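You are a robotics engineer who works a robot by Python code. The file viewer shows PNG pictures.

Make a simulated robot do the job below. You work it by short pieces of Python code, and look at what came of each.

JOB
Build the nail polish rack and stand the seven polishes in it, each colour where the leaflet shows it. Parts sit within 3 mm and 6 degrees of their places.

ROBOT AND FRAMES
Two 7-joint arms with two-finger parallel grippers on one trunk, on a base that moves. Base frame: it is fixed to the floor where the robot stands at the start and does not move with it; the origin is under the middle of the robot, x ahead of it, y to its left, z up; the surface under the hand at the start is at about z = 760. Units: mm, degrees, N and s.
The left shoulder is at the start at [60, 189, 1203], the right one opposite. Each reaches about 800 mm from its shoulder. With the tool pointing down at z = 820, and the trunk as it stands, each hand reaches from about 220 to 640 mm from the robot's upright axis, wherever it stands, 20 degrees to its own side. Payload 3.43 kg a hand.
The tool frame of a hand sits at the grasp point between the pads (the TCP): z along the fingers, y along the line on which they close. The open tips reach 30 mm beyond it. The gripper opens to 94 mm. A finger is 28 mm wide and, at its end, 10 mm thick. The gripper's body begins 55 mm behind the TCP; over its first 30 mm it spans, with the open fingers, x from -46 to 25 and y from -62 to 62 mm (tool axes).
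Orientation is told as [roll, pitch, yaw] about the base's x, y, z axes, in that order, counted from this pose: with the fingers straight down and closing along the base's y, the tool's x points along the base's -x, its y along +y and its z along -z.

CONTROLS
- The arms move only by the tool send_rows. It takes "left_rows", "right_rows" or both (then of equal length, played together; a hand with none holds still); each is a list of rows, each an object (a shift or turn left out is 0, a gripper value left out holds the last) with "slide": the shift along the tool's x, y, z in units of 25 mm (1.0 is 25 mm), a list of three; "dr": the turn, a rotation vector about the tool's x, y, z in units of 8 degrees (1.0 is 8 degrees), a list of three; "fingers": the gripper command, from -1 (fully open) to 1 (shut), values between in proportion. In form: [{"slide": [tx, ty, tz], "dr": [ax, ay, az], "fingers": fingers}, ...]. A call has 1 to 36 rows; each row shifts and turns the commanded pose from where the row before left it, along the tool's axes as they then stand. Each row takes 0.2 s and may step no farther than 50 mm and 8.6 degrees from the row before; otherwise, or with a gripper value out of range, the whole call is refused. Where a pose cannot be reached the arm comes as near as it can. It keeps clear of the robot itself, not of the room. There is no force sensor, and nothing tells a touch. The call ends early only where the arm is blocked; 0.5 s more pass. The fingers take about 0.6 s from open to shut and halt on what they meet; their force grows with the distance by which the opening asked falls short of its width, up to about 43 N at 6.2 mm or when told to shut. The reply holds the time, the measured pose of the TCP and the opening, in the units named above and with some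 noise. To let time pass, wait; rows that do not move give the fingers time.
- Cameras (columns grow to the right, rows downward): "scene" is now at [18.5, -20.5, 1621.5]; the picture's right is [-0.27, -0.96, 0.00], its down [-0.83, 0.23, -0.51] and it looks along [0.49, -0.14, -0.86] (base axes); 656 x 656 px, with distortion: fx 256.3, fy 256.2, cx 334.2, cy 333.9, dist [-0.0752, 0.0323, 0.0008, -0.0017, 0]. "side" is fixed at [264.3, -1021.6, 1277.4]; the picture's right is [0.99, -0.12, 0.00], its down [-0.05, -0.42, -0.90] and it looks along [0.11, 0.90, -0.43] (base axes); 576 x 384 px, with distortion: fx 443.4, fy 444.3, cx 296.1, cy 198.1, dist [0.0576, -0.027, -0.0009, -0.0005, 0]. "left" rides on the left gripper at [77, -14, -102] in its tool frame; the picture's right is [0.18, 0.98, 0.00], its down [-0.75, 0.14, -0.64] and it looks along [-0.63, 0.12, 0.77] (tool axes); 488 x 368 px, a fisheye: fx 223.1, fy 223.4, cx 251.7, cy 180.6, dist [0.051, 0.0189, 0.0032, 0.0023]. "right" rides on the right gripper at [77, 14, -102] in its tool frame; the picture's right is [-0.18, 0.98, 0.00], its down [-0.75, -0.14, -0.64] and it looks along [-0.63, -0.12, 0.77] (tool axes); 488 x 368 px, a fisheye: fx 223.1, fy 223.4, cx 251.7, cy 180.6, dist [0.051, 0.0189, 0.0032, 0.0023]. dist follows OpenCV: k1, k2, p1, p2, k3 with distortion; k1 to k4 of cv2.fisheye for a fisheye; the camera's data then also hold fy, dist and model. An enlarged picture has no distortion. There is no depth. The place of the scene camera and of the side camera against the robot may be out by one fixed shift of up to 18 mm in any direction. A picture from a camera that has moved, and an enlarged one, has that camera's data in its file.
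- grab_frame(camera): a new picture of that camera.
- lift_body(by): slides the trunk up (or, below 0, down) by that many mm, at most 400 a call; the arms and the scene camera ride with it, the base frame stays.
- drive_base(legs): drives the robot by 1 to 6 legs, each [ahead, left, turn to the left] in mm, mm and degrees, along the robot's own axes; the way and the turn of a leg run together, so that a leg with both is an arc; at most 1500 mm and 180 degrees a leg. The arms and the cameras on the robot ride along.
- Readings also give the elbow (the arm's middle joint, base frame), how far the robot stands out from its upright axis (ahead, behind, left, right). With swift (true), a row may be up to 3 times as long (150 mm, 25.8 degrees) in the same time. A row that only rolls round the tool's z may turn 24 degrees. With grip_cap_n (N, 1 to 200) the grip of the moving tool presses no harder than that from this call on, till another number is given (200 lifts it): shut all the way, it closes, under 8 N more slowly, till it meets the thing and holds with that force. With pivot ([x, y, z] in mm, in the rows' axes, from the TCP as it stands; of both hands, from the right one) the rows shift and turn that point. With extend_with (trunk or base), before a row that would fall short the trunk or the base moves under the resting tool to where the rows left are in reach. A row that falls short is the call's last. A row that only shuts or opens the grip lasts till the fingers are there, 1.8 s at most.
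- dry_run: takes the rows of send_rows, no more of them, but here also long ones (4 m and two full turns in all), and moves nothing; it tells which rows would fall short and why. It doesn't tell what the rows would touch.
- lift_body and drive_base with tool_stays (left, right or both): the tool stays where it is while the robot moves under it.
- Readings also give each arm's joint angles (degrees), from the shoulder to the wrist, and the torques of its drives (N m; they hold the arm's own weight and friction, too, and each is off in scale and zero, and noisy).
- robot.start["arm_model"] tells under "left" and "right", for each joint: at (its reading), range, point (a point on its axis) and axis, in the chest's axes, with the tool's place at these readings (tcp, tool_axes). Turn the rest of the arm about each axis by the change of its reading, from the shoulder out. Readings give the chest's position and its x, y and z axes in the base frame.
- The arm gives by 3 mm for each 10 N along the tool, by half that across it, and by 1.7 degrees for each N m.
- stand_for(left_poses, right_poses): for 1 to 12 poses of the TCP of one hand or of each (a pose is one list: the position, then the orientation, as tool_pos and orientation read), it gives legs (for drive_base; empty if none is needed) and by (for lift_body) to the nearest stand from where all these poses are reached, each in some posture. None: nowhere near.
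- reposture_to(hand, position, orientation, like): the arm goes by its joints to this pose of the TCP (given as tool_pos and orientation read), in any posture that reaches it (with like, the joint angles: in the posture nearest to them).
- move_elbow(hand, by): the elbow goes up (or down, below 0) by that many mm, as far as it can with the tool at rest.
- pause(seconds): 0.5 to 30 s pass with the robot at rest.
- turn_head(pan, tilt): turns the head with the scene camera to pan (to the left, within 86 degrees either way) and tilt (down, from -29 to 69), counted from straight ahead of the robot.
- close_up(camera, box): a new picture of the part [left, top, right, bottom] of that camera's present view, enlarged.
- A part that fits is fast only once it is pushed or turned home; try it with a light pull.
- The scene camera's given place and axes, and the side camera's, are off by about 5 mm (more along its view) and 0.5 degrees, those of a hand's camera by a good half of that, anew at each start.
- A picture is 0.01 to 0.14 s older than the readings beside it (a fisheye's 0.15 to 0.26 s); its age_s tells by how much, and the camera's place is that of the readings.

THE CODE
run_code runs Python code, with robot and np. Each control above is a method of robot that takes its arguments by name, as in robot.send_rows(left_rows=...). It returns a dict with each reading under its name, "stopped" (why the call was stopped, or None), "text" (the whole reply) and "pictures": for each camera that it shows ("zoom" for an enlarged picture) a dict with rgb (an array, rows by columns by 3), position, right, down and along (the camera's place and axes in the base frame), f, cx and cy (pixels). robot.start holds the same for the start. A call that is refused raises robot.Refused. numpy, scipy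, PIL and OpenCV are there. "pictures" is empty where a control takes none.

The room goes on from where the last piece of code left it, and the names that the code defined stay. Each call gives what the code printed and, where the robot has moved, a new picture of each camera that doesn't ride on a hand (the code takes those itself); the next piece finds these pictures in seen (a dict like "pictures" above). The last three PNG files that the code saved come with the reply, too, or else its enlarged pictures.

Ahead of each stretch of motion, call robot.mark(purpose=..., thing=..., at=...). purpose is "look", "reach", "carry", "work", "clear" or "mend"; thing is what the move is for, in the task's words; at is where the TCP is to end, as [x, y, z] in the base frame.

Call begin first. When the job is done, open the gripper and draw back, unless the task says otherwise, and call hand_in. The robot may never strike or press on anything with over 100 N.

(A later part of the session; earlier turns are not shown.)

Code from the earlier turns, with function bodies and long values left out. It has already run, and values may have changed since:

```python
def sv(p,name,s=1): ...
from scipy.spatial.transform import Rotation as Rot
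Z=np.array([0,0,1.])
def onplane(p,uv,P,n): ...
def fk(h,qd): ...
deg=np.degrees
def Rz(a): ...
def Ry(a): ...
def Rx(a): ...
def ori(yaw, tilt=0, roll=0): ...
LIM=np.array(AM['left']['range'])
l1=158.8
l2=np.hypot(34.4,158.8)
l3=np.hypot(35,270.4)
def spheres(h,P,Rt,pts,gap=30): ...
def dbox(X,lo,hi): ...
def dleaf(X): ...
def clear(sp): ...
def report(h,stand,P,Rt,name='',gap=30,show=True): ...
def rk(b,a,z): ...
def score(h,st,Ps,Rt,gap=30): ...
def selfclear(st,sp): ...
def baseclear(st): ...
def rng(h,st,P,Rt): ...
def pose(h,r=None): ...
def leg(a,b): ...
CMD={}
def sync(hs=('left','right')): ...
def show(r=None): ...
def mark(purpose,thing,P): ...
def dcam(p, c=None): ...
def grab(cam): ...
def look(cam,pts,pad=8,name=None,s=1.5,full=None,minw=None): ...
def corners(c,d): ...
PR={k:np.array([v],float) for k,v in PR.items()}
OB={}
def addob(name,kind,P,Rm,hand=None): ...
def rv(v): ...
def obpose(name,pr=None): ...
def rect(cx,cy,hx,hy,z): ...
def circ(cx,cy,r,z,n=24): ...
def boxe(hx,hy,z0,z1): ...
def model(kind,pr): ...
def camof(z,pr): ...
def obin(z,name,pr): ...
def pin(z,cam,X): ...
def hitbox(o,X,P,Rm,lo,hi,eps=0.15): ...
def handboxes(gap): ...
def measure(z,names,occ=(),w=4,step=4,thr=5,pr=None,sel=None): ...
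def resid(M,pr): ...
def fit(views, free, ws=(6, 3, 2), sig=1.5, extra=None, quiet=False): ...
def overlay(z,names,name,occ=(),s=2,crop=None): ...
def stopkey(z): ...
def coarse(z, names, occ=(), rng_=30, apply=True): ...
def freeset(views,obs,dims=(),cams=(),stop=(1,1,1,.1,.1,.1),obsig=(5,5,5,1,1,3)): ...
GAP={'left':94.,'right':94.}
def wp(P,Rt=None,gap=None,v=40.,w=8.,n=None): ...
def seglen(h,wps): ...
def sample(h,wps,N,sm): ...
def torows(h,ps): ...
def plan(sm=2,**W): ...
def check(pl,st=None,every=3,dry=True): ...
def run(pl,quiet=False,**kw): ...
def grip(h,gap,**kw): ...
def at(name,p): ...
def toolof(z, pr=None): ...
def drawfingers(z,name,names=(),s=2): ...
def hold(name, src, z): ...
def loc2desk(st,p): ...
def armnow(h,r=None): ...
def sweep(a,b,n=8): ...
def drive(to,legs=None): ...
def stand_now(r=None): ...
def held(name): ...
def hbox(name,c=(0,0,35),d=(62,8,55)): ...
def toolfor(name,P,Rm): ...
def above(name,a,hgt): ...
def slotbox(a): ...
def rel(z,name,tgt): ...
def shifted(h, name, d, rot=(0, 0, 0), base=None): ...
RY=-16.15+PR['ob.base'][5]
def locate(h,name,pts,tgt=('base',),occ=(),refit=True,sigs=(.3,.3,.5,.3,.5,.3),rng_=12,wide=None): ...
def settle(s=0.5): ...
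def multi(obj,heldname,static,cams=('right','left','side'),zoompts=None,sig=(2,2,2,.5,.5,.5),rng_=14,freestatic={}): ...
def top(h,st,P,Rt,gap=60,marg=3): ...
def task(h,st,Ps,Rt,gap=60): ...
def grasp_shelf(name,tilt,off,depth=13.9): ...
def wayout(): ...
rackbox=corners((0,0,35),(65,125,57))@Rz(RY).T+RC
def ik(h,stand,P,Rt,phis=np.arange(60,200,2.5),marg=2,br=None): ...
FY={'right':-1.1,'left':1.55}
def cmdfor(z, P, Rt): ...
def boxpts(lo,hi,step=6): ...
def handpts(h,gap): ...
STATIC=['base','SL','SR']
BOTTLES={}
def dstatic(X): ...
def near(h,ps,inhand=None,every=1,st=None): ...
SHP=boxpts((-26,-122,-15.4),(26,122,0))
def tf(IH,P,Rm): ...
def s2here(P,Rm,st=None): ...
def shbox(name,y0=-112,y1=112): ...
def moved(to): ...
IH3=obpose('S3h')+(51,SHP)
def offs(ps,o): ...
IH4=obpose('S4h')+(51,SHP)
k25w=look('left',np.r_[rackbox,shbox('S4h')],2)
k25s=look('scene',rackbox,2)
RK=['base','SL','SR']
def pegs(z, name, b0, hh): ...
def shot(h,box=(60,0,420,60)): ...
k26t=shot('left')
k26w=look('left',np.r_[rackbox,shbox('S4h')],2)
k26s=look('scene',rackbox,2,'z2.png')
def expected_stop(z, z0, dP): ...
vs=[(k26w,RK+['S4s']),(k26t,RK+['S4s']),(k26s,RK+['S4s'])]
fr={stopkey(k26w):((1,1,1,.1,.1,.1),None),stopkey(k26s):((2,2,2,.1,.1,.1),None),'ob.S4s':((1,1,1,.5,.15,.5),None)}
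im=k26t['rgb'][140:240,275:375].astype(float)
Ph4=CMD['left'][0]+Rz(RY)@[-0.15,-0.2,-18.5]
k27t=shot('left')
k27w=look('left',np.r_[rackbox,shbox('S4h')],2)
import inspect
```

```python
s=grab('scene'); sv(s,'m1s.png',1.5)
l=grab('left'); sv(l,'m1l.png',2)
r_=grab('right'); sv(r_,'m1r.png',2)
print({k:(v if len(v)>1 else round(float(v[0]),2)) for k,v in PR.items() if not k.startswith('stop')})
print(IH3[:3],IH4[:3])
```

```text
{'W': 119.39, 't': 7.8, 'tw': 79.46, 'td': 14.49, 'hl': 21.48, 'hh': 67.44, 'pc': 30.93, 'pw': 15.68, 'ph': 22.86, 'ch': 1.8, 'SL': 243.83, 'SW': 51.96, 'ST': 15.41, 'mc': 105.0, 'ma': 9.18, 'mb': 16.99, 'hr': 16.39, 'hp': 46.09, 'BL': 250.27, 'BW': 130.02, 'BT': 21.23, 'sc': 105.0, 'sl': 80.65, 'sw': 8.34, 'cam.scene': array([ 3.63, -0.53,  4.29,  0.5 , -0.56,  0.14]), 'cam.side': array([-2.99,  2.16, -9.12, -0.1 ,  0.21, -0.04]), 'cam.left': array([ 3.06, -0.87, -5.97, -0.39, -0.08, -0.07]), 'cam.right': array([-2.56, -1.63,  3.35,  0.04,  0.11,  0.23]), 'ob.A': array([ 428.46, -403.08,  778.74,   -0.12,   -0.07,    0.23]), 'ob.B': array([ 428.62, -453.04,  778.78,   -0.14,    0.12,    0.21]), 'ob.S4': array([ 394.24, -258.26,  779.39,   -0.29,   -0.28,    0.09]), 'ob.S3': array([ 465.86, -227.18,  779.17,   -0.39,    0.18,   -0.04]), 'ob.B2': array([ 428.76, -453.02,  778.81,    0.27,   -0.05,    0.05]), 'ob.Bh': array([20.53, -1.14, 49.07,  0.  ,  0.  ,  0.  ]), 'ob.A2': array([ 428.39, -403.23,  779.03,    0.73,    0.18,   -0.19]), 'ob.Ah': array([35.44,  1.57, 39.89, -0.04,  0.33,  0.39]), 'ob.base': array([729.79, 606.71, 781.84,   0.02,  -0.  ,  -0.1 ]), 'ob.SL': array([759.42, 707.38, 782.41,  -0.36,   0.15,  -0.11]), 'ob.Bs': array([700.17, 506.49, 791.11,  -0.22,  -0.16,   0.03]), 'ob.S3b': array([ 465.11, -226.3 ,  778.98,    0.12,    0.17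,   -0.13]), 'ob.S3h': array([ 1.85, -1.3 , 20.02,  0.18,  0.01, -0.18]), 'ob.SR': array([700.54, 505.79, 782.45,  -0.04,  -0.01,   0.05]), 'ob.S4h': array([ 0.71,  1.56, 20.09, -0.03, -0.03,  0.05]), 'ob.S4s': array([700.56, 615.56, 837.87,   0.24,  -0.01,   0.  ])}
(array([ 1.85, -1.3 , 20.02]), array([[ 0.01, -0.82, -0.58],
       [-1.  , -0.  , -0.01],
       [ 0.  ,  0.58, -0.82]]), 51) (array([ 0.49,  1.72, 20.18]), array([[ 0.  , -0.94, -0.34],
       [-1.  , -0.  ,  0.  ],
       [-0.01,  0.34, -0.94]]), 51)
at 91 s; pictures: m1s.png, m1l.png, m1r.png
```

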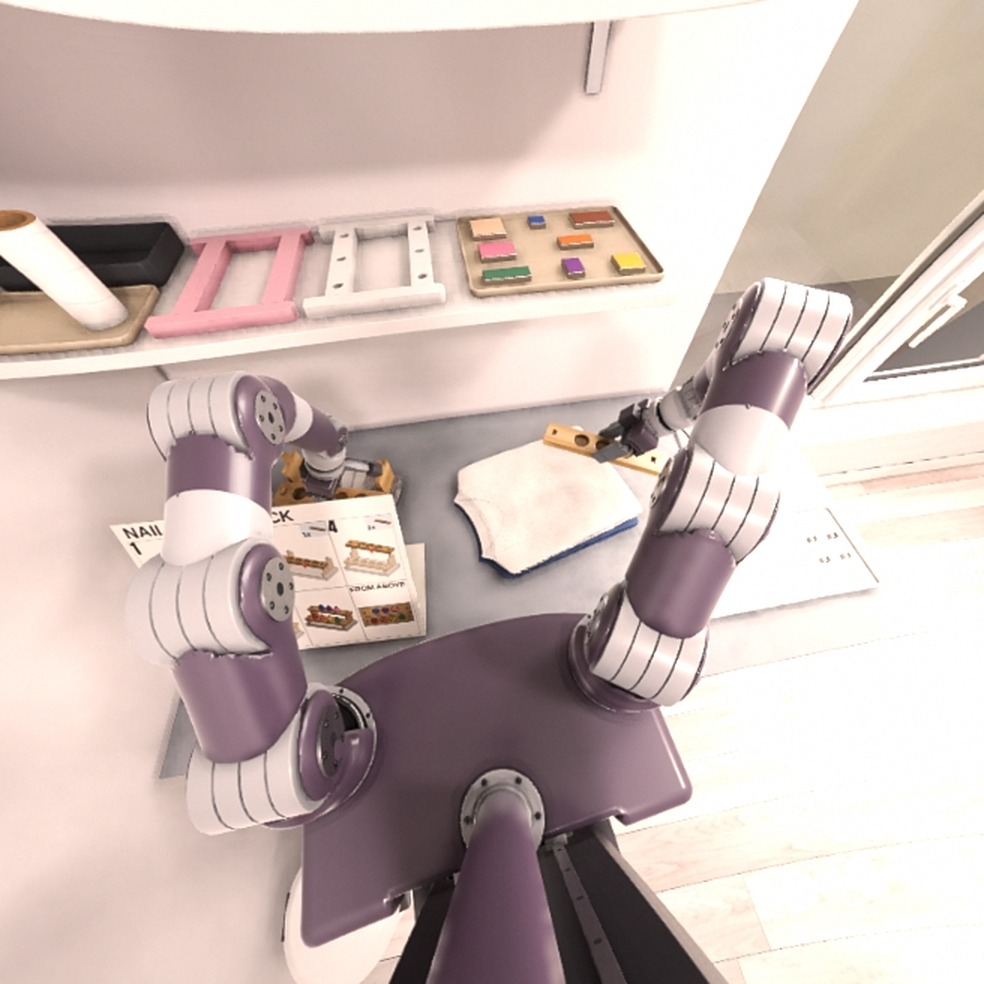

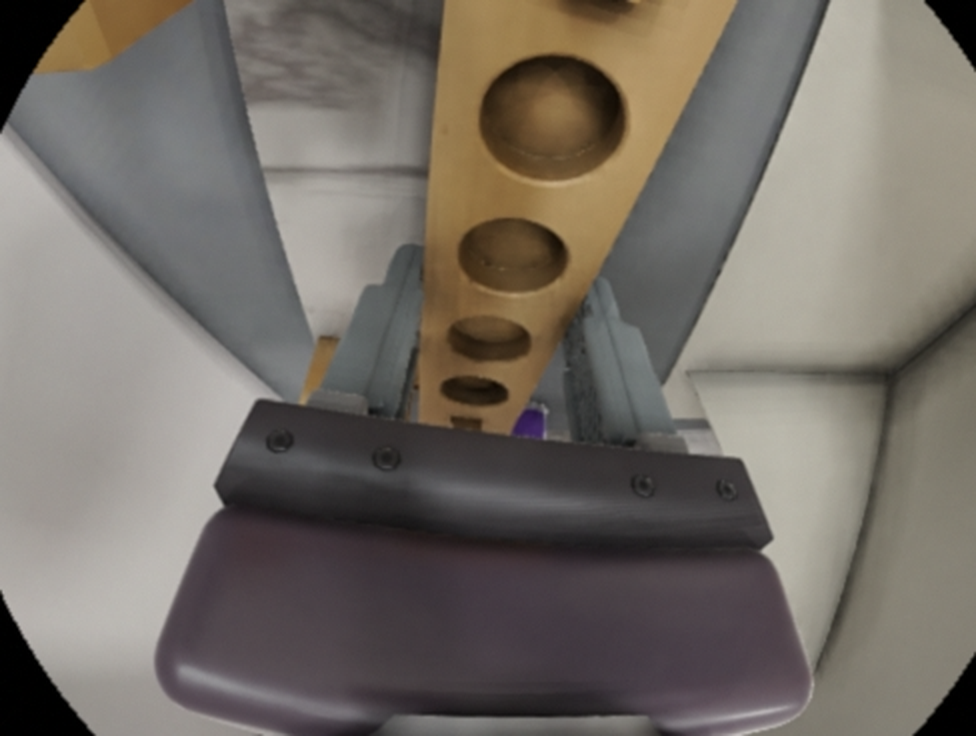

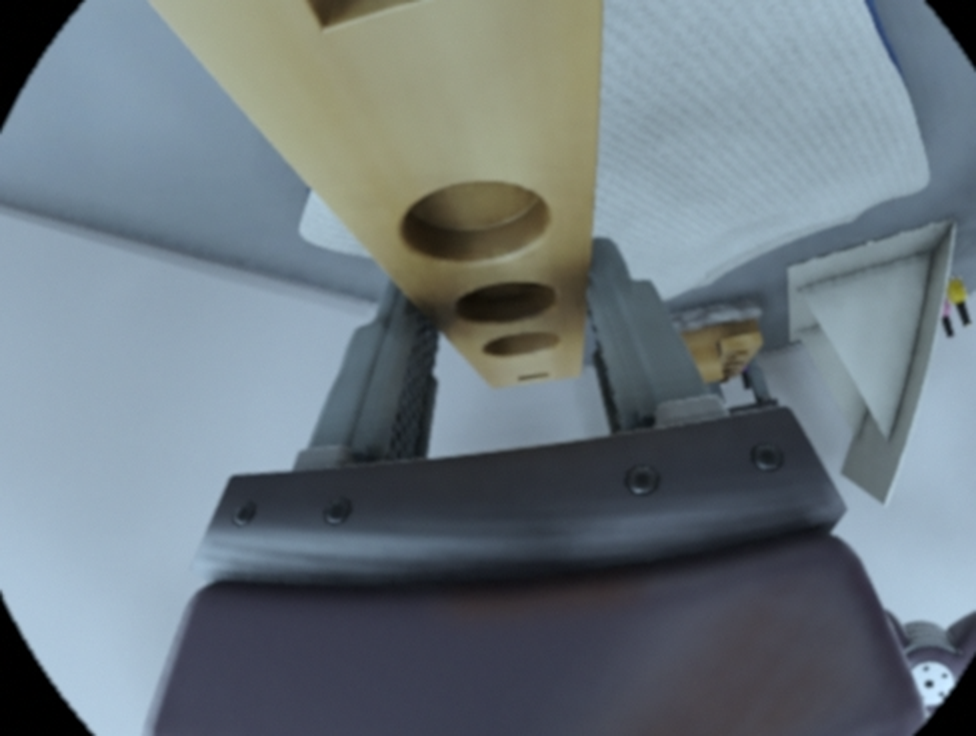

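```python
addob('S4s','s4',rk(-30.9,0,37.4),Rz(RY)); addob('S3s','s3',rk(31,0,83.3),Rz(RY))
HOLE={'blue':rk(31,46.1,73.3),'purple':rk(31,0,73.3),'pink':rk(31,-46.1,73.3),'red':rk(-31,69.1,27.4),'orange':rk(-31,23,27.4),'yellow':rk(-31,-23,27.4),'green':rk(-31,-69.1,27.4)}
B0={k:np.array(v+(760.5,),float) for k,v in dict(red=(321,262),blue=(363,169),green=(401.5,51),orange=(322,44),yellow=(323,701),pink=(323,792),purple=(702,826)).items()}
HG,ZG=66.,20.
def gpose(h,c,yaw,tilt,roll=0):
    Rt=ori(yaw,tilt,roll); return np.array(c,float)+Z*HG-Rt@np.array([0,FY[h],ZG]),Rt
HP={(h,g):handpts(h,g) for h in ('left','right') for g in (28,40)}
def dbot(X,c):
    r=np.hypot(X[:,0]-c[0],X[:,1]-c[1]); z=X[:,2]-c[2]
    return min(np.hypot(np.maximum(r-15.8,0),np.maximum(z-38,0)).min(),np.hypot(np.maximum(r-8,0),np.maximum(z-76,0)).min())
def drack(X,names=('base','SL','SR','S4s','S3s')):
    d=[]
    for n in names:
        P,Rm=obpose(n); Y=(X-P)@Rm; d.append(min(dbox(Y,lo,hi).min() for lo,hi in model(OB[n]['kind'],PR)[1]))
    return min(d)
def handclear(h,P,Rt,others,g=28):
    X=HP[h,g]@Rt.T+P
    return min([drack(X)]+[dbot(X,c) for c in others]),dleaf(X).min(),min(873-X[:,1].max(),918-X[:,0].max())
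yaws=list(range(-30,101,10))
print('yaw',yaws)
for n in HOLE:
    oth=[HOLE[k] for k in HOLE if k!=n and (n not in('blue','purple','pink') or k in('blue','purple','pink'))]
    for t in (15,25,35,45):
        print(n,t,' '.join('%3d/%-3d'%handclear('left',*gpose('left',HOLE[n],y,t),oth)[:2] for y in yaws))
print(l1,l2,l3,LIM)
```

```text
yaw [-30, -20, -10, 0, 10, 20, 30, 40, 50, 60, 70, 80, 90, 100]
blue 15   6/81    6/76    6/76    5/80    2/82    3/89    7/99   12/113  16/131  19/137  21/142  20/149  18/156  15/158
blue 25   7/65    6/59    6/58    4/62    1/64    1/72    5/84    9/100  12/119  15/126  18/134  16/145  15/157  12/161
blue 35   8/55    7/49    6/48    4/50    1/54    0/62    1/75    5/92    8/109  10/117  13/129  11/143  10/157   7/164
blue 45  10/44    7/37    6/35    4/38    1/41    0/50    0/63    0/81    4/101   5/111   8/125   6/142   4/156   3/167
purple 15   6/69    6/65    6/65    5/68    2/71    3/77    7/88   12/102  16/119  19/125  21/130  20/137  18/145  15/146
purple 25   7/53    6/48    6/47    4/50    1/53    1/60    5/72    9/88   12/108  15/114  18/123  16/134  15/145  12/149
purple 35   8/44    7/37    6/36    4/39    1/42    0/50    1/63    5/81    8/97   10/106  13/117  11/131  10/146   7/152
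purple 45   8/32    7/25    6/24    4/27    1/30    0/39    0/52    0/70    4/89    5/100   8/114   6/130   4/144   3/155
pink 15   8/58    9/54    9/54    8/57    8/59   10/66   11/76   14/90   18/108  20/114  23/119  23/126  20/133  17/134
pink 25   8/42    9/36    9/35    9/38   10/41    9/49   10/61   13/77   17/96   19/103  22/111  22/122  19/134  16/138
pink 35   8/32    9/26   10/24   11/27   11/31    9/39   10/52   13/69   17/86   19/94   22/106  22/120  19/134  16/141
pink 45   8/21    9/14   10/13   12/15   11/19    9/27   10/41   13/59   17/78   19/88   22/102  22/119  19/133  16/144
red 15   6/28    6/24    6/24    5/27    2/30    3/36    7/47    7/61    7/78    8/83   10/87    9/92    8/99    8/100
red 25   7/12    6/6     6/5     4/8     1/11    1/19    5/31    8/46    9/66    5/74    3/82    8/89    2/98    1/103
red 35   8/0     7/0     6/0     4/0     1/0     0/1     1/14    5/31    8/52    5/65    0/76    1/86    0/96    0/105
red 45  10/0     7/0     6/0     4/0     1/0     0/0     0/1     0/19    4/41    3/54    0/68    0/82    0/94    0/107
orange 15   6/17    6/12    6/12    5/16    2/18    3/25    7/35    7/49    7/67    8/71   10/76    9/81    8/87    8/89 
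orange 25   7/0     6/0     6/0     4/0     1/0     1/7     5/19    8/35    9/54    5/63    3/71    8/77    4/86    1/92 
orange 35   8/0     7/0     6/0     4/0     1/0     0/0     1/3     5/20    8/41    5/53    0/65    1/74    2/84    0/94 
orange 45   8/0     7/0     6/0     4/0     1/0     0/0     0/0     0/8     4/30    5/43    0/57    0/71    0/82    0/95 
yellow 15   6/5     6/1     6/1     5/4     2/7     3/13    7/24    7/38    7/55    8/60   10/64    9/69    8/76    8/78 
yellow 25   7/0     6/0     6/0     4/0     1/0     1/0     5/8     8/24    9/43    9/51   10/59    8/66    4/75    1/80 
yellow 35   8/0     7/0     6/0     4/0     1/0     0/0     1/0     5/8     8/29   10/42   10/53    7/63    2/73    0/82 
yellow 45   8/0     7/0     6/0     4/0     1/0     0/0     0/0     0/0     4/19    5/31    8/45    6/60    2/71    0/84 
green 15   8/0     9/0     9/0     8/0     8/0     8/2     7/12    7/26    7/44    8/48   10/53    9/58    8/65    8/66 
green 25   8/0     9/0     9/0     9/0    10/0     9/0     9/0     8/12    9/31    9/39   10/48    9/55    8/63    8/69 
green 35   8/0     9/0    10/0    11/0    11/0     9/0    10/0    10/0     9/18   10/31   10/42    9/51    8/62    8/71 
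green 45   8/0     9/0    10/0    12/0    11/0     9/0    10/0    11/0    10/10    9/20    9/34    7/48    7/60    7/73 
158.8 162.48322990388886 272.6557536528433 [[-129.  129.]
 [ -18.  155.]
 [ -26.   95.]
 [   2.  147.]
 [-164.  164.]
 [-115.   55.]
 [-172.  172.]]
at 91 s; pictures: none, as the robot has not moved
```

```python
import time,itertools
PH=np.arange(60,200,5.)
def armok(h,st,P,Rt,br=None,g=28):
    sol=ik(h,st,P,Rt,phis=PH,marg=3,br=br)
    if len(sol)<2: return None
    cs=[clear(spheres(h,P,Rt,sol[i][2],g)) for i in (0,-1)]
    return min(c['shelf'] for c in cs),min(c['leaf'] for c in cs),min(c['wall'] for c in cs),min(selfclear(st,spheres(h,P,Rt,sol[i][2],g)) for i in (-1,)),sol[-1][0]-sol[0][0],cs[1]
t0=time.time(); st=stand_now()
for h,n,y,t in (('left','purple',65,30),('left','blue',65,30),('left','green',60,20),('right','green',60,20),('right','blue',70,30)):
    print(h,n,armok(h,st,*gpose(h,HOLE[n],y,t)))
print(time.time()-t0)
```

```text
left purple (np.float64(-1.3761201079787924), np.float64(121.42077387745888), np.float64(106.6354747042327), np.float64(190.1103617454765), np.float64(5.0), {'shelf': np.float64(-1.3761201079787924), 'leaf': np.float64(121.42077387745888), 'wall': np.float64(106.6354747042327), 'desk': np.float64(146.4055484498839)})
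left blue (np.float64(-10.414532015835324), np.float64(126.37451367697994), np.float64(93.73175382638021), np.float64(202.569541128914), np.float64(10.0), {'shelf': np.float64(-10.414532015835324), 'leaf': np.float64(133.00230745550854), 'wall': np.float64(93.73175382638021), 'desk': np.float64(146.4055484498839)})
left green (np.float64(49.66914764176563), np.float64(51.860990039648), np.float64(180.58497361515003), np.float64(178.93672050919434), np.float64(20.0), {'shelf': np.float64(49.66914764176563), 'leaf': np.float64(51.860990039648), 'wall': np.float64(180.58497361515003), 'desk': np.float64(101.3060931559271)})
right green None
right blue None
0.03350973129272461
at 91 s; pictures: none, as the robot has not moved
```

```python
UP=('blue','purple','pink'); LOW=('red','orange','yellow','green')
CAND={}
for h in ('left','right'):
  for n in HOLE:
    oth=[HOLE[k] for k in HOLE if k!=n and (n not in UP or k in UP)]
    c=[]
    for t in (10,15,20,25,30,35,40,45,50,55):
        for y in range(-20,121,10):
            a=handclear(h,*gpose(h,HOLE[n],y,t),oth)
            if a[0]>=5 and a[1]>=20: c.append((y,t,a[0]))
    CAND[h,n]=c
def stfor(h,su,sv_,dz,hd=0): 
    o=Rz(hd)@np.array([60.5,189 if h=='left' else -189,0]); return (su-o[0],sv_-o[1],hd,dz)
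def best(h,st,n,tmax=45,br=None,lift=18):
    b=(-99,0,0)
    for y,t,hc in CAND[h,n]:
        if t>tmax: continue
        a=armok(h,st,*gpose(h,HOLE[n]+Z*lift,y,t),br=br)
        if not a: continue
        s=min(a[:3])
        if s>b[0] and armok(h,st,*gpose(h,HOLE[n],y,t),br=br): b=(s,y,t)
    return b
t0=time.time()
for dz in (-115,-175):
  print('left dz',dz,'blue | green')
  for su in (60,120,180,240):
    print(su,' '.join('%d:%3d(%d,%d)'%((sv_,)+best('left',stfor('left',su,sv_,dz),'blue')) for sv_ in (300,380,460,540,620)),'|',' '.join('%3d(%d,%d)'%best('left',stfor('left',su,sv_,dz),'green') for sv_ in (300,380,460,540,620)))
print(time.time()-t0)
```

```text
left dz -115 blue | green
60 300:-99(0,0) 380:-99(0,0) 460:-99(0,0) 540: 46(-10,40) 620: 47(-20,40) |  32(50,30)  32(50,30)  32(50,30) -99(0,0) -99(0,0)
120 300:-99(0,0) 380: 46(-10,40) 460: 47(-20,40) 540: 47(-20,40) 620: 47(-20,40) |  50(70,30)  50(70,30)  50(60,20)  42(50,20)  32(50,30)
180 300: 42(-10,45) 380: 46(-10,40) 460: 47(-20,40) 540: 47(-20,40) 620: 47(-20,40) |  57(80,40)  57(80,40)  50(70,25)  50(70,25)  46(60,25)
240 300: 46(-10,40) 380: 47(-20,40) 460: 47(-20,40) 540: 46(-10,40) 620: 46(-10,40) |  48(80,40)  49(80,45)  48(70,30)  48(70,35)  46(60,25)
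left dz -175 blue | green
60 300:-99(0,0) 380:-99(0,0) 460:-99(0,0) 540: 39(-10,45) 620: 46(-10,40) |  18(60,40)  13(60,45) -99(0,0) -99(0,0) -99(0,0)
120 300:-99(0,0) 380: 42(-10,45) 460: 46(-10,40) 540: 47(-20,40) 620: 47(-20,40) |  48(70,35)  46(60,25)  39(60,35)  32(50,30) -99(0,0)
180 300: 47(60,45) 380: 46(-10,40) 460: 47(-20,40) 540: 47(-20,40) 620: 47(-20,40) |  57(80,40)  52(70,25)  50(70,30)  46(60,25)  38(50,25)
240 300: 46(-10,40) 380: 47(-20,40) 460: 47(-20,40) 540: 47(-20,40) 620: 47(-20,40) |  56(80,40)  57(80,40)  50(70,25)  49(70,25)  48(60,20)
11.996707439422607
at 91 s; pictures: none, as the robot has not moved
```

```python
st=stand_now()
def both(h,st,P,Rt,g=28):
    o=''
    for br in (1,-1):
        sol=ik(h,st,P,Rt,marg=2,br=br)
        if not sol: o+=' | %d none'%br; continue
        c=clear(spheres(h,P,Rt,sol[-1][2],g)); c0=clear(spheres(h,P,Rt,sol[0][2],g))
        o+=' | %d phi %d-%d j%s sh %d/%d lf %d/%d wl %d sf %d'%(br,sol[0][0],sol[-1][0],np.round(sol[-1][1][[0,4,5,6]]).astype(int),c0['shelf'],c['shelf'],c0['leaf'],c['leaf'],c['wall'],selfclear(st,spheres(h,P,Rt,sol[-1][2],g)))
    return o
for t in (35,40,45):
    for y in (-20,0,20,40,60,80):
        P,Rt=gpose('left',HOLE['purple']+Z*15,y,t); print('place',t,y,'%d %d %d'%handclear('left',*gpose('left',HOLE['purple'],y,t),[]),both('left',st,P,Rt))
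    for y in (30,40,50,60,70):
        P,Rt=gpose('left',B0['purple'],y,t); print('pick',t,y,'%d %d %d'%handclear('left',P,Rt,[],40),both('left',st,P,Rt))
```

```text
place 35 -20 39 37 134  | 1 phi 115-142 j[  9  69  21 -98] sh 38/37 lf 41/41 wl 137 sf 195 | -1 phi 115-142 j[   9 -111  -21   82] sh 38/37 lf 41/41 wl 137 sf 195
place 35 0 39 39 141  | 1 phi 120-145 j[  3  86   5 -94] sh 41/41 lf 40/40 wl 144 sf 195 | -1 phi 130-145 j[  3 -94  -5  86] sh 41/41 lf 40/40 wl 144 sf 195
place 35 20 39 50 133  | 1 phi 117-142 j[ -3 -69  10  83] sh 37/36 lf 55/55 wl 136 sf 187 | -1 phi 117-142 j[ -3 111 -10 -97] sh 37/36 lf 55/55 wl 136 sf 187
place 35 40 39 81 128  | 1 phi 115-140 j[ -9 -62  26  97] sh 31/21 lf 86/86 wl 130 sf 191 | -1 phi 115-140 j[ -9 118 -26 -83] sh 31/21 lf 86/86 wl 130 sf 191
place 35 60 39 106 114  | 1 phi 120-135 j[-12 -52  42 104] sh 17/0 lf 113/113 wl 113 sf 198 | -1 phi 110-135 j[-12 128 -42 -76] sh 27/0 lf 100/113 wl 113 sf 198
place 35 80 39 131 99  | 1 none | -1 phi 105-127 j[-13 138 -58 -68] sh 19/-16 lf 87/134 wl 99 sf 205
pick 35 30 45 0 5  | 1 phi 127-147 j[  26  148    3 -150] sh 155/120 lf -23/-14 wl 4 sf 159 | -1 phi 142-155 j[ 26  -9 -10   7] sh 130/103 lf -15/-13 wl 4 sf 191
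pick 35 40 45 1 14  | 1 phi 127-155 j[  23 -148   11  157] sh 147/93 lf -17/0 wl 12 sf 193 | -1 phi 127-155 j[ 23  32 -11 -23] sh 147/93 lf -17/0 wl 12 sf 193
pick 35 50 46 22 15  | 1 phi 125-152 j[  20 -112   14  132] sh 141/85 lf -9/13 wl 20 sf 189 | -1 phi 125-152 j[ 20  68 -14 -48] sh 141/85 lf -9/13 wl 20 sf 189
pick 35 60 47 34 17  | 1 phi 122-150 j[ 18 -89  20 119] sh 134/76 lf -1/28 wl 22 sf 190 | -1 phi 122-150 j[ 18  91 -20 -61] sh 134/76 lf -1/28 wl 22 sf 190
pick 35 70 37 46 21  | 1 phi 122-147 j[ 16 -75  26 115] sh 122/65 lf 8/42 wl 25 sf 195 | -1 phi 122-147 j[ 16 105 -26 -65] sh 122/65 lf 8/42 wl 25 sf 195
place 40 -20 39 32 134  | 1 phi 120-145 j[  10   88   23 -117] sh 55/53 lf 38/38 wl 137 sf 188 | -1 phi 120-145 j[ 10 -92 -23  63] sh 55/53 lf 38/38 wl 137 sf 188
place 40 0 39 33 141  | 1 phi 125-147 j[   3  138    9 -146] sh 59/59 lf 36/36 wl 144 sf 187 | -1 phi 125-147 j[  3 -42  -9  34] sh 59/59 lf 36/36 wl 144 sf 187
place 40 20 39 45 133  | 1 phi 122-147 j[  -4 -118   13  133] sh 54/51 lf 52/52 wl 136 sf 190 | -1 phi 122-147 j[ -4  62 -13 -47] sh 54/51 lf 52/52 wl 136 sf 190
place 40 40 39 75 128  | 1 phi 117-142 j[-10 -78  27 112] sh 45/35 lf 82/82 wl 130 sf 185 | -1 phi 117-142 j[-10 102 -27 -68] sh 45/35 lf 82/82 wl 130 sf 185
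place 40 60 39 103 117  | 1 phi 122-137 j[-14 -61  43 114] sh 29/11 lf 106/110 wl 117 sf 196 | -1 phi 110-137 j[-14 119 -43 -66] sh 41/11 lf 86/110 wl 117 sf 196
place 40 80 39 131 100  | 1 none | -1 phi 107-127 j[-15 133 -61 -65] sh 27/-6 lf 86/133 wl 101 sf 199
pick 40 30 45 0 9  | 1 phi 132-145 j[  26  160    5 -162] sh 165/142 lf -33/-28 wl 8 sf 130 | -1 phi 135-157 j[ 26  -6 -18   4] sh 162/114 lf -33/-26 wl 8 sf 182
pick 40 40 44 0 14  | 1 phi 132-157 j[  23 -158   18  167] sh 156/102 lf -30/-12 wl 17 sf 185 | -1 phi 132-157 j[ 23  22 -18 -13] sh 156/102 lf -30/-12 wl 17 sf 185
pick 40 50 44 16 15  | 1 phi 130-157 j[  20 -134   21  154] sh 149/87 lf -19/3 wl 20 sf 194 | -1 phi 130-157 j[ 20  46 -21 -26] sh 149/87 lf -19/3 wl 20 sf 194
pick 40 60 43 29 17  | 1 phi 127-155 j[  17 -110   24  142] sh 140/76 lf -9/20 wl 22 sf 196 | -1 phi 127-155 j[ 17  70 -24 -38] sh 140/76 lf -9/20 wl 22 sf 196
pick 40 70 26 41 21  | 1 phi 125-150 j[ 14 -88  29 129] sh 131/70 lf 0/35 wl 25 sf 193 | -1 phi 125-150 j[ 14  92 -29 -51] sh 131/70 lf 0/35 wl 25 sf 193
place 45 -20 39 25 134  | 1 phi 125-150 j[  11  107   27 -137] sh 73/67 lf 33/33 wl 138 sf 192 | -1 phi 125-150 j[ 11 -73 -27  43] sh 73/67 lf 33/33 wl 138 sf 192
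place 45 0 39 27 141  | 1 phi 127-152 j[   4  157   18 -165] sh 78/73 lf 31/31 wl 144 sf 189 | -1 phi 127-152 j[  4 -23 -18  15] sh 78/73 lf 31/31 wl 144 sf 189
place 45 20 39 39 133  | 1 phi 127-152 j[  -5 -141   20  155] sh 73/64 lf 44/44 wl 137 sf 192 | -1 phi 127-152 j[ -5  39 -20 -25] sh 73/64 lf 44/44 wl 137 sf 192
place 45 40 39 70 129  | 1 phi 122-147 j[-12 -95  30 131] sh 61/45 lf 65/65 wl 130 sf 190 | -1 phi 122-147 j[-12  85 -30 -49] sh 61/45 lf 65/65 wl 130 sf 190
place 45 60 39 100 121  | 1 phi 125-140 j[-16 -68  45 122] sh 40/20 lf 94/102 wl 121 sf 194 | -1 phi 112-140 j[-16 112 -45 -58] sh 54/20 lf 76/102 wl 121 sf 194
place 45 80 39 130 102  | 1 none | -1 phi 110-130 j[-17 128 -63 -59] sh 36/0 lf 83/132 wl 102 sf 202
pick 45 30 44 0 12  | 1 phi 137-140 j[  26  157    5 -160] sh 175/170 lf -37/-37 wl 11 sf 93 | -1 phi 137-162 j[ 26  -4 -28   2] sh 175/116 lf -37/-37 wl 11 sf 186
pick 45 40 42 0 14  | 1 phi 137-157 j[  22 -160   23  169] sh 164/117 lf -34/-28 wl 18 sf 167 | -1 phi 137-162 j[ 22  17 -28  -7] sh 164/103 lf -34/-25 wl 18 sf 189
pick 45 50 41 11 15  | 1 phi 135-160 j[  19 -141   28  162] sh 156/92 lf -29/-7 wl 20 sf 188 | -1 phi 135-160 j[ 19  39 -28 -18] sh 156/92 lf -29/-7 wl 20 sf 188
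pick 45 60 37 24 18  | 1 phi 130-157 j[  15 -119   30  152] sh 150/80 lf -19/11 wl 22 sf 192 | -1 phi 130-157 j[ 15  61 -30 -28] sh 150/80 lf -19/11 wl 22 sf 192
pick 45 70 14 37 21  | 1 phi 127-155 j[  13 -101   34  144] sh 140/65 lf -9/31 wl 25 sf 201 | -1 phi 127-155 j[ 13  79 -34 -36] sh 140/65 lf -9/31 wl 25 sf 201
at 91 s; pictures: none, as the robot has not moved
```

```python
if 'S4s' not in STATIC: STATIC.append('S4s')
BOTTLES.clear(); BOTTLES['purple']=B0['purple']+[1,3,0]
R4=CMD['left'][1]
Pg,Rg=gpose('left',B0['purple']+[1,2,0],68,37)
Ppre=Pg-Rg[:,2]*35+Z*22
P3w,R3w=tf(IH3,rk(31,0,113),Rz(RY))
print(P3w,Ppre,SHP.shape)
# release first
pl0=plan(sm=0,left=[wp(Ph4-[0,0,.8],n=1),wp(Ph4-[0,0,.8],gap=63,n=2)])
sv_CMD=dict(CMD); sv_GAP=dict(GAP)
CMD['left']=(Ph4-[0,0,.8],R4); GAP['left']=63
ea=Rz(RY)[:,1]
WL=[wp(Ph4+[0,0,22],n=1.5),wp(Ph4+[0,0,62]+ea*30,gap=55,n=2),wp(Ppre+[-5,-70,18],ori(70,32),gap=42,n=4),wp(Ppre,Rg,gap=40,n=3),wp(Ppre,n=8)]
WR=[wp(CMD['right'][0],n=2),wp(P3w-ea*330+Z*8,R3w,n=7),wp(P3w-ea*70+Z*5,n=6.5),wp(P3w,n=3)]
pl=plan(left=WL,right=WR)
check(pl,every=2,dry=False)
near('left',pl['left'][:14],every=1)
near('right',pl['right'],IH3+(SHP,),every=2)
CMD.update(sv_CMD); GAP.update(sv_GAP)
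```

```text
[755.41 588.72 912.22] [692.04 796.73 892.42] (834, 3)
rows 21
0  | l [699 609 845] phi 125-147 j1,5,7 [ -5 -30  96] sh [88, 63, 39] lf 44 wl 156 dk 51 self 157 | r [683  22 902] phi 122-147 j1,5,7 [  41 -136   56] sh [103, 88, 73] lf 313 wl 185 dk 110 self 127 | arms 253
2  | l [702 617 873] phi 122-145 j1,5,7 [ -4 -29  93] sh [68, 47, 28] lf 65 wl 154 dk 80 self 161 | r [683  30 902] phi 122-150 j1,5,7 [  40 -135   55] sh [100, 83, 68] lf 313 wl 186 dk 110 self 134 | arms 253
4  | l [705 648 902] phi 122-140 j1,5,7 [ -1 -30  89] sh [44, 31, 20] lf 79 wl 151 dk 109 self 167 | r [678  90 907] phi 127-152 j1,5,7 [  33 -132   55] sh [86, 74, 56] lf 313 wl 189 dk 115 self 125 | arms 253
6  | l [696 690 908] phi 117-142 j1,5,7 [  3 -36  88] sh [61, 48, 32] lf 65 wl 149 dk 115 self 143 | r [672 159 912] phi 130-155 j1,5,7 [  23 -128   55] sh [80, 69, 51] lf 256 wl 192 dk 120 self 123 | arms 253
8  | l [688 734 908] phi 117-145 j1,5,7 [  7 -46  91] sh [72, 62, 45] lf 53 wl 104 dk 115 self 139 | r [667 229 917] phi 132-157 j1,5,7 [  13 -123   56] sh [75, 63, 45] lf 191 wl 196 dk 125 self 132 | arms 253
10  | l [691 778 897] phi 120-147 j1,5,7 [ 12 -55  95] sh [89, 72, 52] lf 42 wl 58 dk 105 self 144 | r [672 300 920] phi 130-155 j1,5,7 [   2 -121   63] sh [69, 57, 40] lf 130 wl 190 dk 128 self 133 | arms 253
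12  | l [692 797 892] phi 117-147 j1,5,7 [ 14 -55  91] sh [97, 81, 56] lf 32 wl 40 dk 101 self 134 | r [693 375 919] phi 125-150 j1,5,7 [  -9 -123   76] sh [61, 46, 27] lf 93 wl 169 dk 127 self 135 | arms 242
14  | l [692 797 892] phi 117-147 j1,5,7 [ 14 -55  91] sh [97, 81, 56] lf 32 wl 40 dk 101 self 134 | r [715 450 918] phi 115-142 j1,5,7 [ -18 -131   93] sh [58, 38, 19] lf 92 wl 147 dk 126 self 139 | arms 173
16  | l [692 797 892] phi 117-147 j1,5,7 [ 14 -55  91] sh [97, 81, 56] lf 32 wl 40 dk 101 self 134 | r [735 520 917] phi 110-135 j1,5,7 [ -24 -139  108] sh [55, 36, 13] lf 95 wl 126 dk 125 self 156 | arms 117
18  | l [692 797 892] phi 117-147 j1,5,7 [ 14 -55  91] sh [97, 81, 56] lf 32 wl 40 dk 101 self 134 | r [749 567 914] phi 107-125 j1,5,7 [ -28 -145  117] sh [55, 36, 22] lf 81 wl 113 dk 122 self 176 | arms 82
20  | l [692 797 892] phi 117-147 j1,5,7 [ 14 -55  91] sh [97, 81, 56] lf 32 wl 40 dk 101 self 134 | r [755 589 912] phi 105-122 j1,5,7 [ -29 -147  121] sh [58, 39, 23] lf 72 wl 106 dk 120 self 188 | arms 69
0 [699 609 845] hand S4s 4 lf 60 wl 229 | phi 125-147 j [ -5 -38  32 105] sh [88, 39] lf [44, 65] wl 156 self 198
1 [700 610 856] hand S4s 5 lf 63 wl 228 | phi 122-147 j [ -5 -38  32 105] sh [82, 33] lf [49, 67] wl 156 self 203
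2 [702 617 873] hand S4s 21 lf 68 wl 222 | phi 122-145 j [ -4 -36  34 102] sh [68, 28] lf [65, 72] wl 154 self 202
3 [705 630 891] hand S4s 38 lf 74 wl 209 | phi 122-140 j [ -3 -32  38  96] sh [51, 24] lf [78, 78] wl 151 self 193
4 [705 648 902] hand S4s 49 lf 74 wl 191 | phi 122-140 j [ -1 -35  37  95] sh [44, 20] lf [79, 79] wl 151 self 197
5 [701 668 906] hand SL 43 lf 67 wl 170 | phi 120-140 j [  1 -39  36  97] sh [52, 26] lf [72, 72] wl 157 self 192
6 [696 690 908] hand SL 42 lf 59 wl 147 | phi 117-142 j [  3 -47  33 102] sh [61, 32] lf [65, 65] wl 149 self 194
7 [691 712 909] hand SL 44 lf 52 wl 125 | phi 117-145 j [  5 -56  31 108] sh [65, 37] lf [58, 58] wl 127 self 197
8 [688 734 908] hand SL 49 lf 47 wl 102 | phi 117-145 j [  7 -61  30 110] sh [72, 45] lf [53, 53] wl 104 self 191
9 [689 756 903] hand SL 52 lf 46 wl 79 | phi 120-147 j [  9 -70  29 116] sh [80, 47] lf [51, 53] wl 81 self 198
10 [691 778 897] hand purple 46 lf 46 wl 56 | phi 120-147 j [ 12 -75  28 117] sh [89, 52] lf [42, 51] wl 58 self 196
11 [692 793 893] hand purple 36 lf 45 wl 41 | phi 120-147 j [ 13 -78  27 119] sh [95, 55] lf [37, 48] wl 44 self 195
12 [692 797 892] hand purple 34 lf 45 wl 37 | phi 117-147 j [ 14 -79  27 119] sh [97, 56] lf [32, 47] wl 40 self 195
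13 [692 797 892] hand purple 34 lf 45 wl 37 | phi 117-147 j [ 14 -79  27 119] sh [97, 56] lf [32, 47] wl 40 self 195
0 [683  22 902] hand base 426 lf 373 wl 808 | part base 332.1 lf 316 zmin 868 | phi 122-147 j [  41 -129  -49   45] sh [103, 73] lf [313, 313] wl 185 self 180
2 [683  30 902] hand base 419 lf 365 wl 800 | part base 324.0 lf 308 zmin 869 | phi 122-150 j [  40 -127  -47   42] sh [100, 68] lf [313, 313] wl 186 self 187
4 [678  90 907] hand base 367 lf 308 wl 742 | part base 269.2 lf 251 zmin 873 | phi 127-152 j [  33 -123  -44   41] sh [86, 56] lf [309, 309] wl 189 self 180
6 [672 159 912] hand S4s 304 lf 241 wl 673 | part SR 204.1 lf 188 zmin 878 | phi 130-155 j [  23 -117  -40   40] sh [80, 51] lf [243, 243] wl 192 self 178
8 [667 229 917] hand S4s 243 lf 176 wl 605 | part SR 139.3 lf 135 zmin 884 | phi 132-157 j [  13 -109  -37   38] sh [75, 45] lf [178, 178] wl 196 self 186
10 [672 300 920] hand SR 176 lf 121 wl 535 | part SR 71.1 lf 113 zmin 887 | phi 130-155 j [   2 -106  -34   44] sh [69, 40] lf [120, 120] wl 190 self 187
12 [693 375 919] hand SR 101 lf 94 wl 460 | part SR 14.2 lf 112 zmin 886 | phi 125-150 j [  -9 -106  -31   55] sh [61, 27] lf [93, 93] wl 169 self 189
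14 [715 450 918] hand SR 38 lf 89 wl 385 | part SR 13.3 lf 112 zmin 885 | phi 115-142 j [ -18 -114  -29   73] sh [58, 19] lf [92, 92] wl 147 self 190
16 [735 520 917] hand SR 32 lf 103 wl 315 | part SR 12.1 lf 115 zmin 884 | phi 110-135 j [ -24 -125  -29   91] sh [55, 13] lf [95, 108] wl 126 self 201
18 [749 567 914] hand S4s 61 lf 115 wl 268 | part SR 9.1 lf 127 zmin 881 | phi 107-125 j [ -28 -138  -33  109] sh [55, 22] lf [81, 111] wl 113 self 197
20 [755 589 912] hand S4s 60 lf 121 wl 246 | part SR 7.5 lf 132 zmin 879 | phi 105-122 j [ -29 -141  -34  114] sh [58, 23] lf [72, 109] wl 106 self 206
at 91 s; pictures: none, as the robot has not moved
```

```python
eb=Rz(RY)[:,0]
CMD['left']=(Ph4-[0,0,.8],R4); GAP['left']=63
WL=[wp(Ph4+[0,0,20],n=1.5),wp(Ph4+[0,0,46]+ea*30-eb*8,ori(72,25),gap=50,n=2),wp(Ppre+[-3,-70,4],ori(70,33),gap=42,n=4),wp(Ppre,Rg,gap=40,n=3),wp(Ppre,n=9)]
WR=[wp(CMD['right'][0],n=2),wp(P3w-ea*330+Z*6-eb*22,R3w,n=7),wp(P3w-ea*70+Z*3-eb*32,n=6.5),wp(P3w,n=4)]
pl=plan(left=WL,right=WR)
check(pl,every=3,dry=False)
near('left',pl['left'][:12],every=1)
near('right',pl['right'][10:],IH3+(SHP,),every=1)
CMD.update(sv_CMD); GAP.update(sv_GAP)
```

```text
rows 22
0  | l [699 609 844] phi 125-147 j1,5,7 [ -5 -30  96] sh [88, 63, 39] lf 44 wl 156 dk 51 self 157 | r [683  22 902] phi 122-147 j1,5,7 [  41 -136   56] sh [103, 88, 73] lf 313 wl 185 dk 110 self 127 | arms 253
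3  | l [700 632 880] phi 122-145 j1,5,7 [ -4 -34  95] sh [70, 51, 33] lf 63 wl 157 dk 86 self 155 | r [678  56 904] phi 125-152 j1,5,7 [  37 -133   53] sh [95, 78, 61] lf 313 wl 190 dk 112 self 133 | arms 253
6  | l [694 691 893] phi 120-147 j1,5,7 [  2 -44  96] sh [79, 60, 40] lf 54 wl 147 dk 100 self 147 | r [661 163 911] phi 132-157 j1,5,7 [  23 -126   52] sh [86, 76, 59] lf 249 wl 204 dk 119 self 125 | arms 253
9  | l [690 756 895] phi 120-147 j1,5,7 [  9 -53  96] sh [89, 72, 52] lf 43 wl 81 dk 103 self 141 | r [646 270 917] phi 135-160 j1,5,7 [   6 -118   55] sh [82, 75, 58] lf 146 wl 216 dk 125 self 132 | arms 253
12  | l [692 797 892] phi 117-147 j1,5,7 [ 14 -55  91] sh [97, 81, 56] lf 32 wl 40 dk 101 self 134 | r [668 383 917] phi 130-152 j1,5,7 [ -11 -116   70] sh [73, 60, 46] lf 68 wl 194 dk 125 self 138 | arms 233
15  | l [692 797 892] phi 117-147 j1,5,7 [ 14 -55  91] sh [97, 81, 56] lf 32 wl 40 dk 101 self 134 | r [697 496 916] phi 115-142 j1,5,7 [ -24 -132   99] sh [68, 51, 33] lf 70 wl 165 dk 124 self 140 | arms 125
18  | l [692 797 892] phi 117-147 j1,5,7 [ 14 -55  91] sh [97, 81, 56] lf 32 wl 40 dk 101 self 134 | r [731 560 914] phi 110-130 j1,5,7 [ -28 -143  115] sh [58, 43, 25] lf 78 wl 131 dk 122 self 164 | arms 82
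21  | l [692 797 892] phi 117-147 j1,5,7 [ 14 -55  91] sh [97, 81, 56] lf 32 wl 40 dk 101 self 134 | r [755 589 912] phi 105-122 j1,5,7 [ -29 -147  121] sh [58, 39, 23] lf 72 wl 106 dk 120 self 188 | arms 69
0 [699 609 844] hand S4s 4 lf 60 wl 229 | phi 125-147 j [ -5 -38  32 105] sh [88, 39] lf [44, 65] wl 156 self 198
1 [699 610 854] hand S4s 5 lf 62 wl 228 | phi 122-147 j [ -5 -38  32 105] sh [84, 34] lf [48, 67] wl 156 self 201
2 [700 618 867] hand S4s 15 lf 64 wl 221 | phi 122-145 j [ -5 -38  34 103] sh [76, 35] lf [56, 68] wl 156 self 195
3 [700 632 880] hand S4s 27 lf 65 wl 206 | phi 122-145 j [ -4 -42  34 105] sh [70, 33] lf [63, 69] wl 157 self 197
4 [699 650 887] hand S4s 35 lf 63 wl 188 | phi 120-145 j [ -2 -47  34 107] sh [72, 35] lf [61, 68] wl 160 self 196
5 [696 670 891] hand SL 36 lf 60 wl 167 | phi 120-145 j [  0 -51  33 108] sh [75, 39] lf [58, 64] wl 163 self 193
6 [694 691 893] hand SL 34 lf 56 wl 145 | phi 120-147 j [  2 -58  31 113] sh [79, 40] lf [54, 61] wl 147 self 200
7 [691 712 895] hand SL 37 lf 52 wl 124 | phi 120-147 j [  4 -63  31 114] sh [82, 45] lf [51, 57] wl 126 self 196
8 [690 734 896] hand SL 37 lf 49 wl 101 | phi 120-147 j [  7 -67  30 116] sh [85, 49] lf [47, 54] wl 103 self 194
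9 [690 756 895] hand S4s 45 lf 47 wl 78 | phi 120-147 j [  9 -71  29 117] sh [89, 52] lf [43, 52] wl 81 self 193
10 [691 779 893] hand purple 42 lf 46 wl 56 | phi 120-147 j [ 12 -75  28 118] sh [94, 54] lf [38, 50] wl 58 self 194
11 [692 793 893] hand purple 35 lf 45 wl 41 | phi 120-147 j [ 13 -78  27 119] sh [96, 56] lf [36, 48] wl 43 self 195
0 [650 307 918] hand SR 174 lf 101 wl 528 | part SR 70.2 lf 90 zmin 885 | phi 132-157 j [   0 -101  -33   40] sh [79, 57] lf [101, 101] wl 212 self 181
1 [659 345 917] hand SR 136 lf 83 wl 490 | part SR 32.7 lf 88 zmin 884 | phi 132-157 j [ -6 -96 -31  41] sh [76, 48] lf [80, 80] wl 203 self 191
2 [668 383 917] hand SR 98 lf 68 wl 452 | part SR 12.2 lf 86 zmin 884 | phi 130-152 j [ -11 -100  -29   51] sh [73, 46] lf [68, 68] wl 194 self 181
3 [678 421 917] hand SR 62 lf 61 wl 414 | part SR 11.8 lf 85 zmin 883 | phi 125-150 j [ -16 -101  -27   57] sh [71, 40] lf [62, 62] wl 184 self 185
4 [687 459 916] hand SR 32 lf 61 wl 376 | part SR 11.3 lf 83 zmin 883 | phi 120-147 j [ -20 -104  -26   64] sh [69, 35] lf [63, 63] wl 175 self 192
5 [697 496 916] hand SR 11 lf 65 wl 339 | part SR 10.9 lf 82 zmin 882 | phi 115-142 j [ -24 -112  -25   76] sh [68, 33] lf [70, 70] wl 165 self 191
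6 [707 527 915] hand SR 25 lf 75 wl 308 | part SR 10.3 lf 87 zmin 882 | phi 112-137 j [ -27 -121  -26   88] sh [65, 31] lf [79, 79] wl 155 self 191
7 [719 546 914] hand SR 43 lf 86 wl 289 | part SR 9.7 lf 98 zmin 881 | phi 112-135 j [ -28 -125  -27   94] sh [60, 26] lf [80, 91] wl 143 self 199
8 [731 560 914] hand SR 56 lf 98 wl 275 | part SR 8.9 lf 109 zmin 880 | phi 110-130 j [ -28 -133  -30  103] sh [58, 25] lf [78, 102] wl 131 self 196
9 [743 575 913] hand S4s 60 lf 109 wl 260 | part SR 8.2 lf 121 zmin 880 | phi 107-127 j [ -29 -136  -31  107] sh [58, 21] lf [76, 110] wl 119 self 204
10 [752 585 912] hand S4s 60 lf 118 wl 250 | part SR 7.7 lf 129 zmin 879 | phi 107-122 j [ -29 -141  -35  114] sh [55, 25] lf [77, 107] wl 110 self 201
11 [755 589 912] hand S4s 60 lf 121 wl 246 | part SR 7.5 lf 132 zmin 879 | phi 105-122 j [ -29 -141  -34  114] sh [58, 23] lf [72, 109] wl 106 self 206
at 91 s; pictures: none, as the robot has not moved
```

```python
mark('clear','four-hole lower shelf',Ph4)
run(plan(sm=0,left=[wp(Ph4-[0,0,.8],gap=52,n=1),wp(Ph4-[0,0,.8],gap=63,n=1),wp(Ph4-[0,0,.8],gap=63,n=1)]))
```

```text
t 91.7 stopped None stand [ 196.8  336.1    6.5 -114.4]
  left [698.6 608.9 838.1] gap 62.9 j [-5.1, 45.8, 16.2, 85.9, -38.4, 31.7, 105.4] phi 147.9  err [-0.7 -0.5 -2.7] rot [-0.25 -0.09 -0.27]
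  right [683.8  20.2 900.9] gap 51.0 j [41.0, 46.8, -2.0, 104.8, -128.0, -47.2, 42.4] phi 149.6  err [ 0.4 -1.8 -0.6] rot [-0.04 -0.07 -0.16]
["left joints allow a turn about the tool's z of: [280.0, -70.0]"]
at 92 s; pictures: scene, side
```

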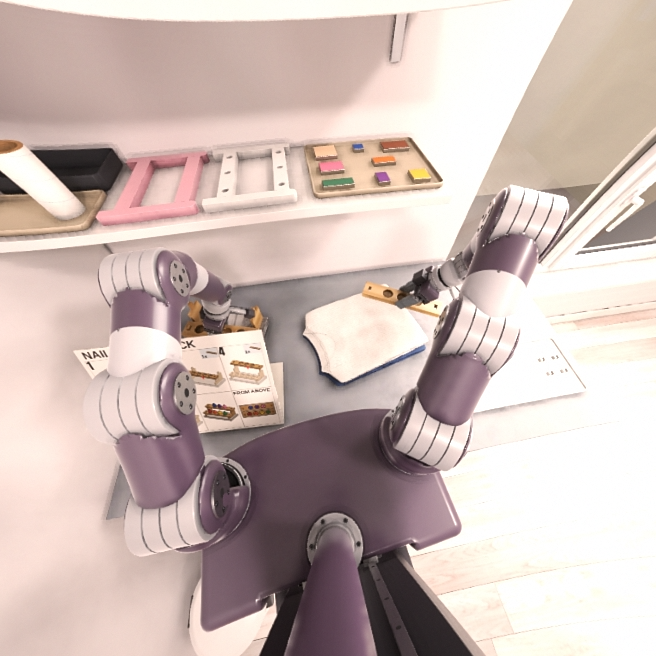

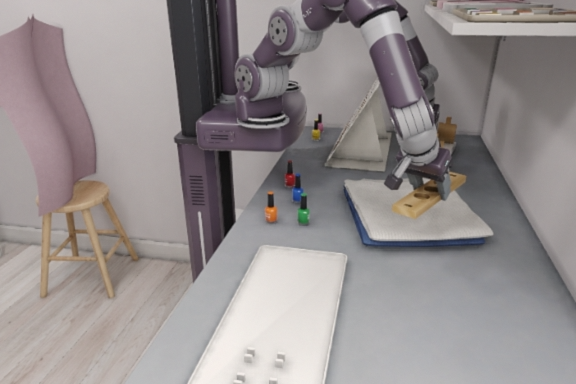

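```python
WR=[wp(CMD['right'][0],n=1),wp(P3w-ea*330+Z*9-eb*22,R3w,n=7),wp(P3w-ea*70+Z*6-eb*32,n=6.5),wp(P3w,n=4)]
WL[-1]=wp(Ppre,n=8)
pl=plan(left=WL,right=WR)
d=robot.dry_run(**{h+'_rows':torows(h,ps) for h,ps in pl.items()}); print(d['text'])
```

```text
every row is in reach
at 92 s; pictures: scene, side
```

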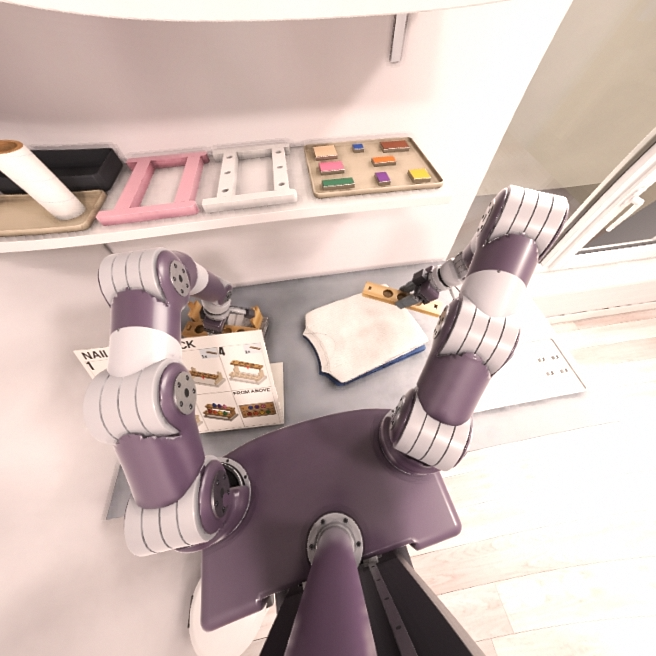

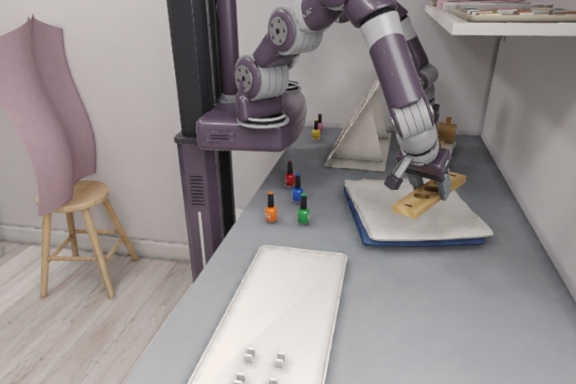

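```python
mark('carry','three-hole upper shelf',P3w)
run(pl); settle(); show()
zr=shot('right',(20,0,468,240)); sv(zr,'m2r.png',1.5)
zl=shot('left',(150,80,390,260)); sv(zl,'m2l.png',1.5)
print(zr['rgb'].shape,zl['rgb'].shape)
```

```text
t 97.1 stopped None stand [ 197.7  338.1    6.5 -114.2]
  left [690.8 799.5 890.8] gap 40.4 j [13.9, 39.9, 20.0, 86.3, -75.9, 27.1, 115.8] phi 146.2  err [-1.2  2.8 -1.6] rot [-0.34 -0.04  0.16]
  right [756.4 590.1 912.4] gap 51.0 j [-29.1, 68.5, -11.3, 66.8, -139.9, -33.1, 112.0] phi 124.0  err [1.  1.4 0.2] rot [-0.14 -0.13 -0.34]
["left joints allow a turn about the tool's z of: [290.0, -90.0]", "right joints allow a turn about the tool's z of: [60.0, -280.0]"]
t 97.6 stopped None stand [ 197.7  338.2    6.5 -114.2]
  left [690.8 799.8 890.7] gap 40.4 j [13.9, 39.9, 20.0, 86.3, -75.9, 27.1, 115.8] phi 146.2  err [-1.2  3.  -1.7] rot [-0.34 -0.04  0.16]
  right [756.3 590.2 912.3] gap 51.0 j [-29.1, 68.6, -11.4, 66.8, -140.0, -33.1, 112.1] phi 124.0  err [0.9 1.4 0.1] rot [-0.14 -0.13 -0.24]
(488, 488, 3) (488, 488, 3)
at 98 s; pictures: scene, side, m2r.png, m2l.png
```

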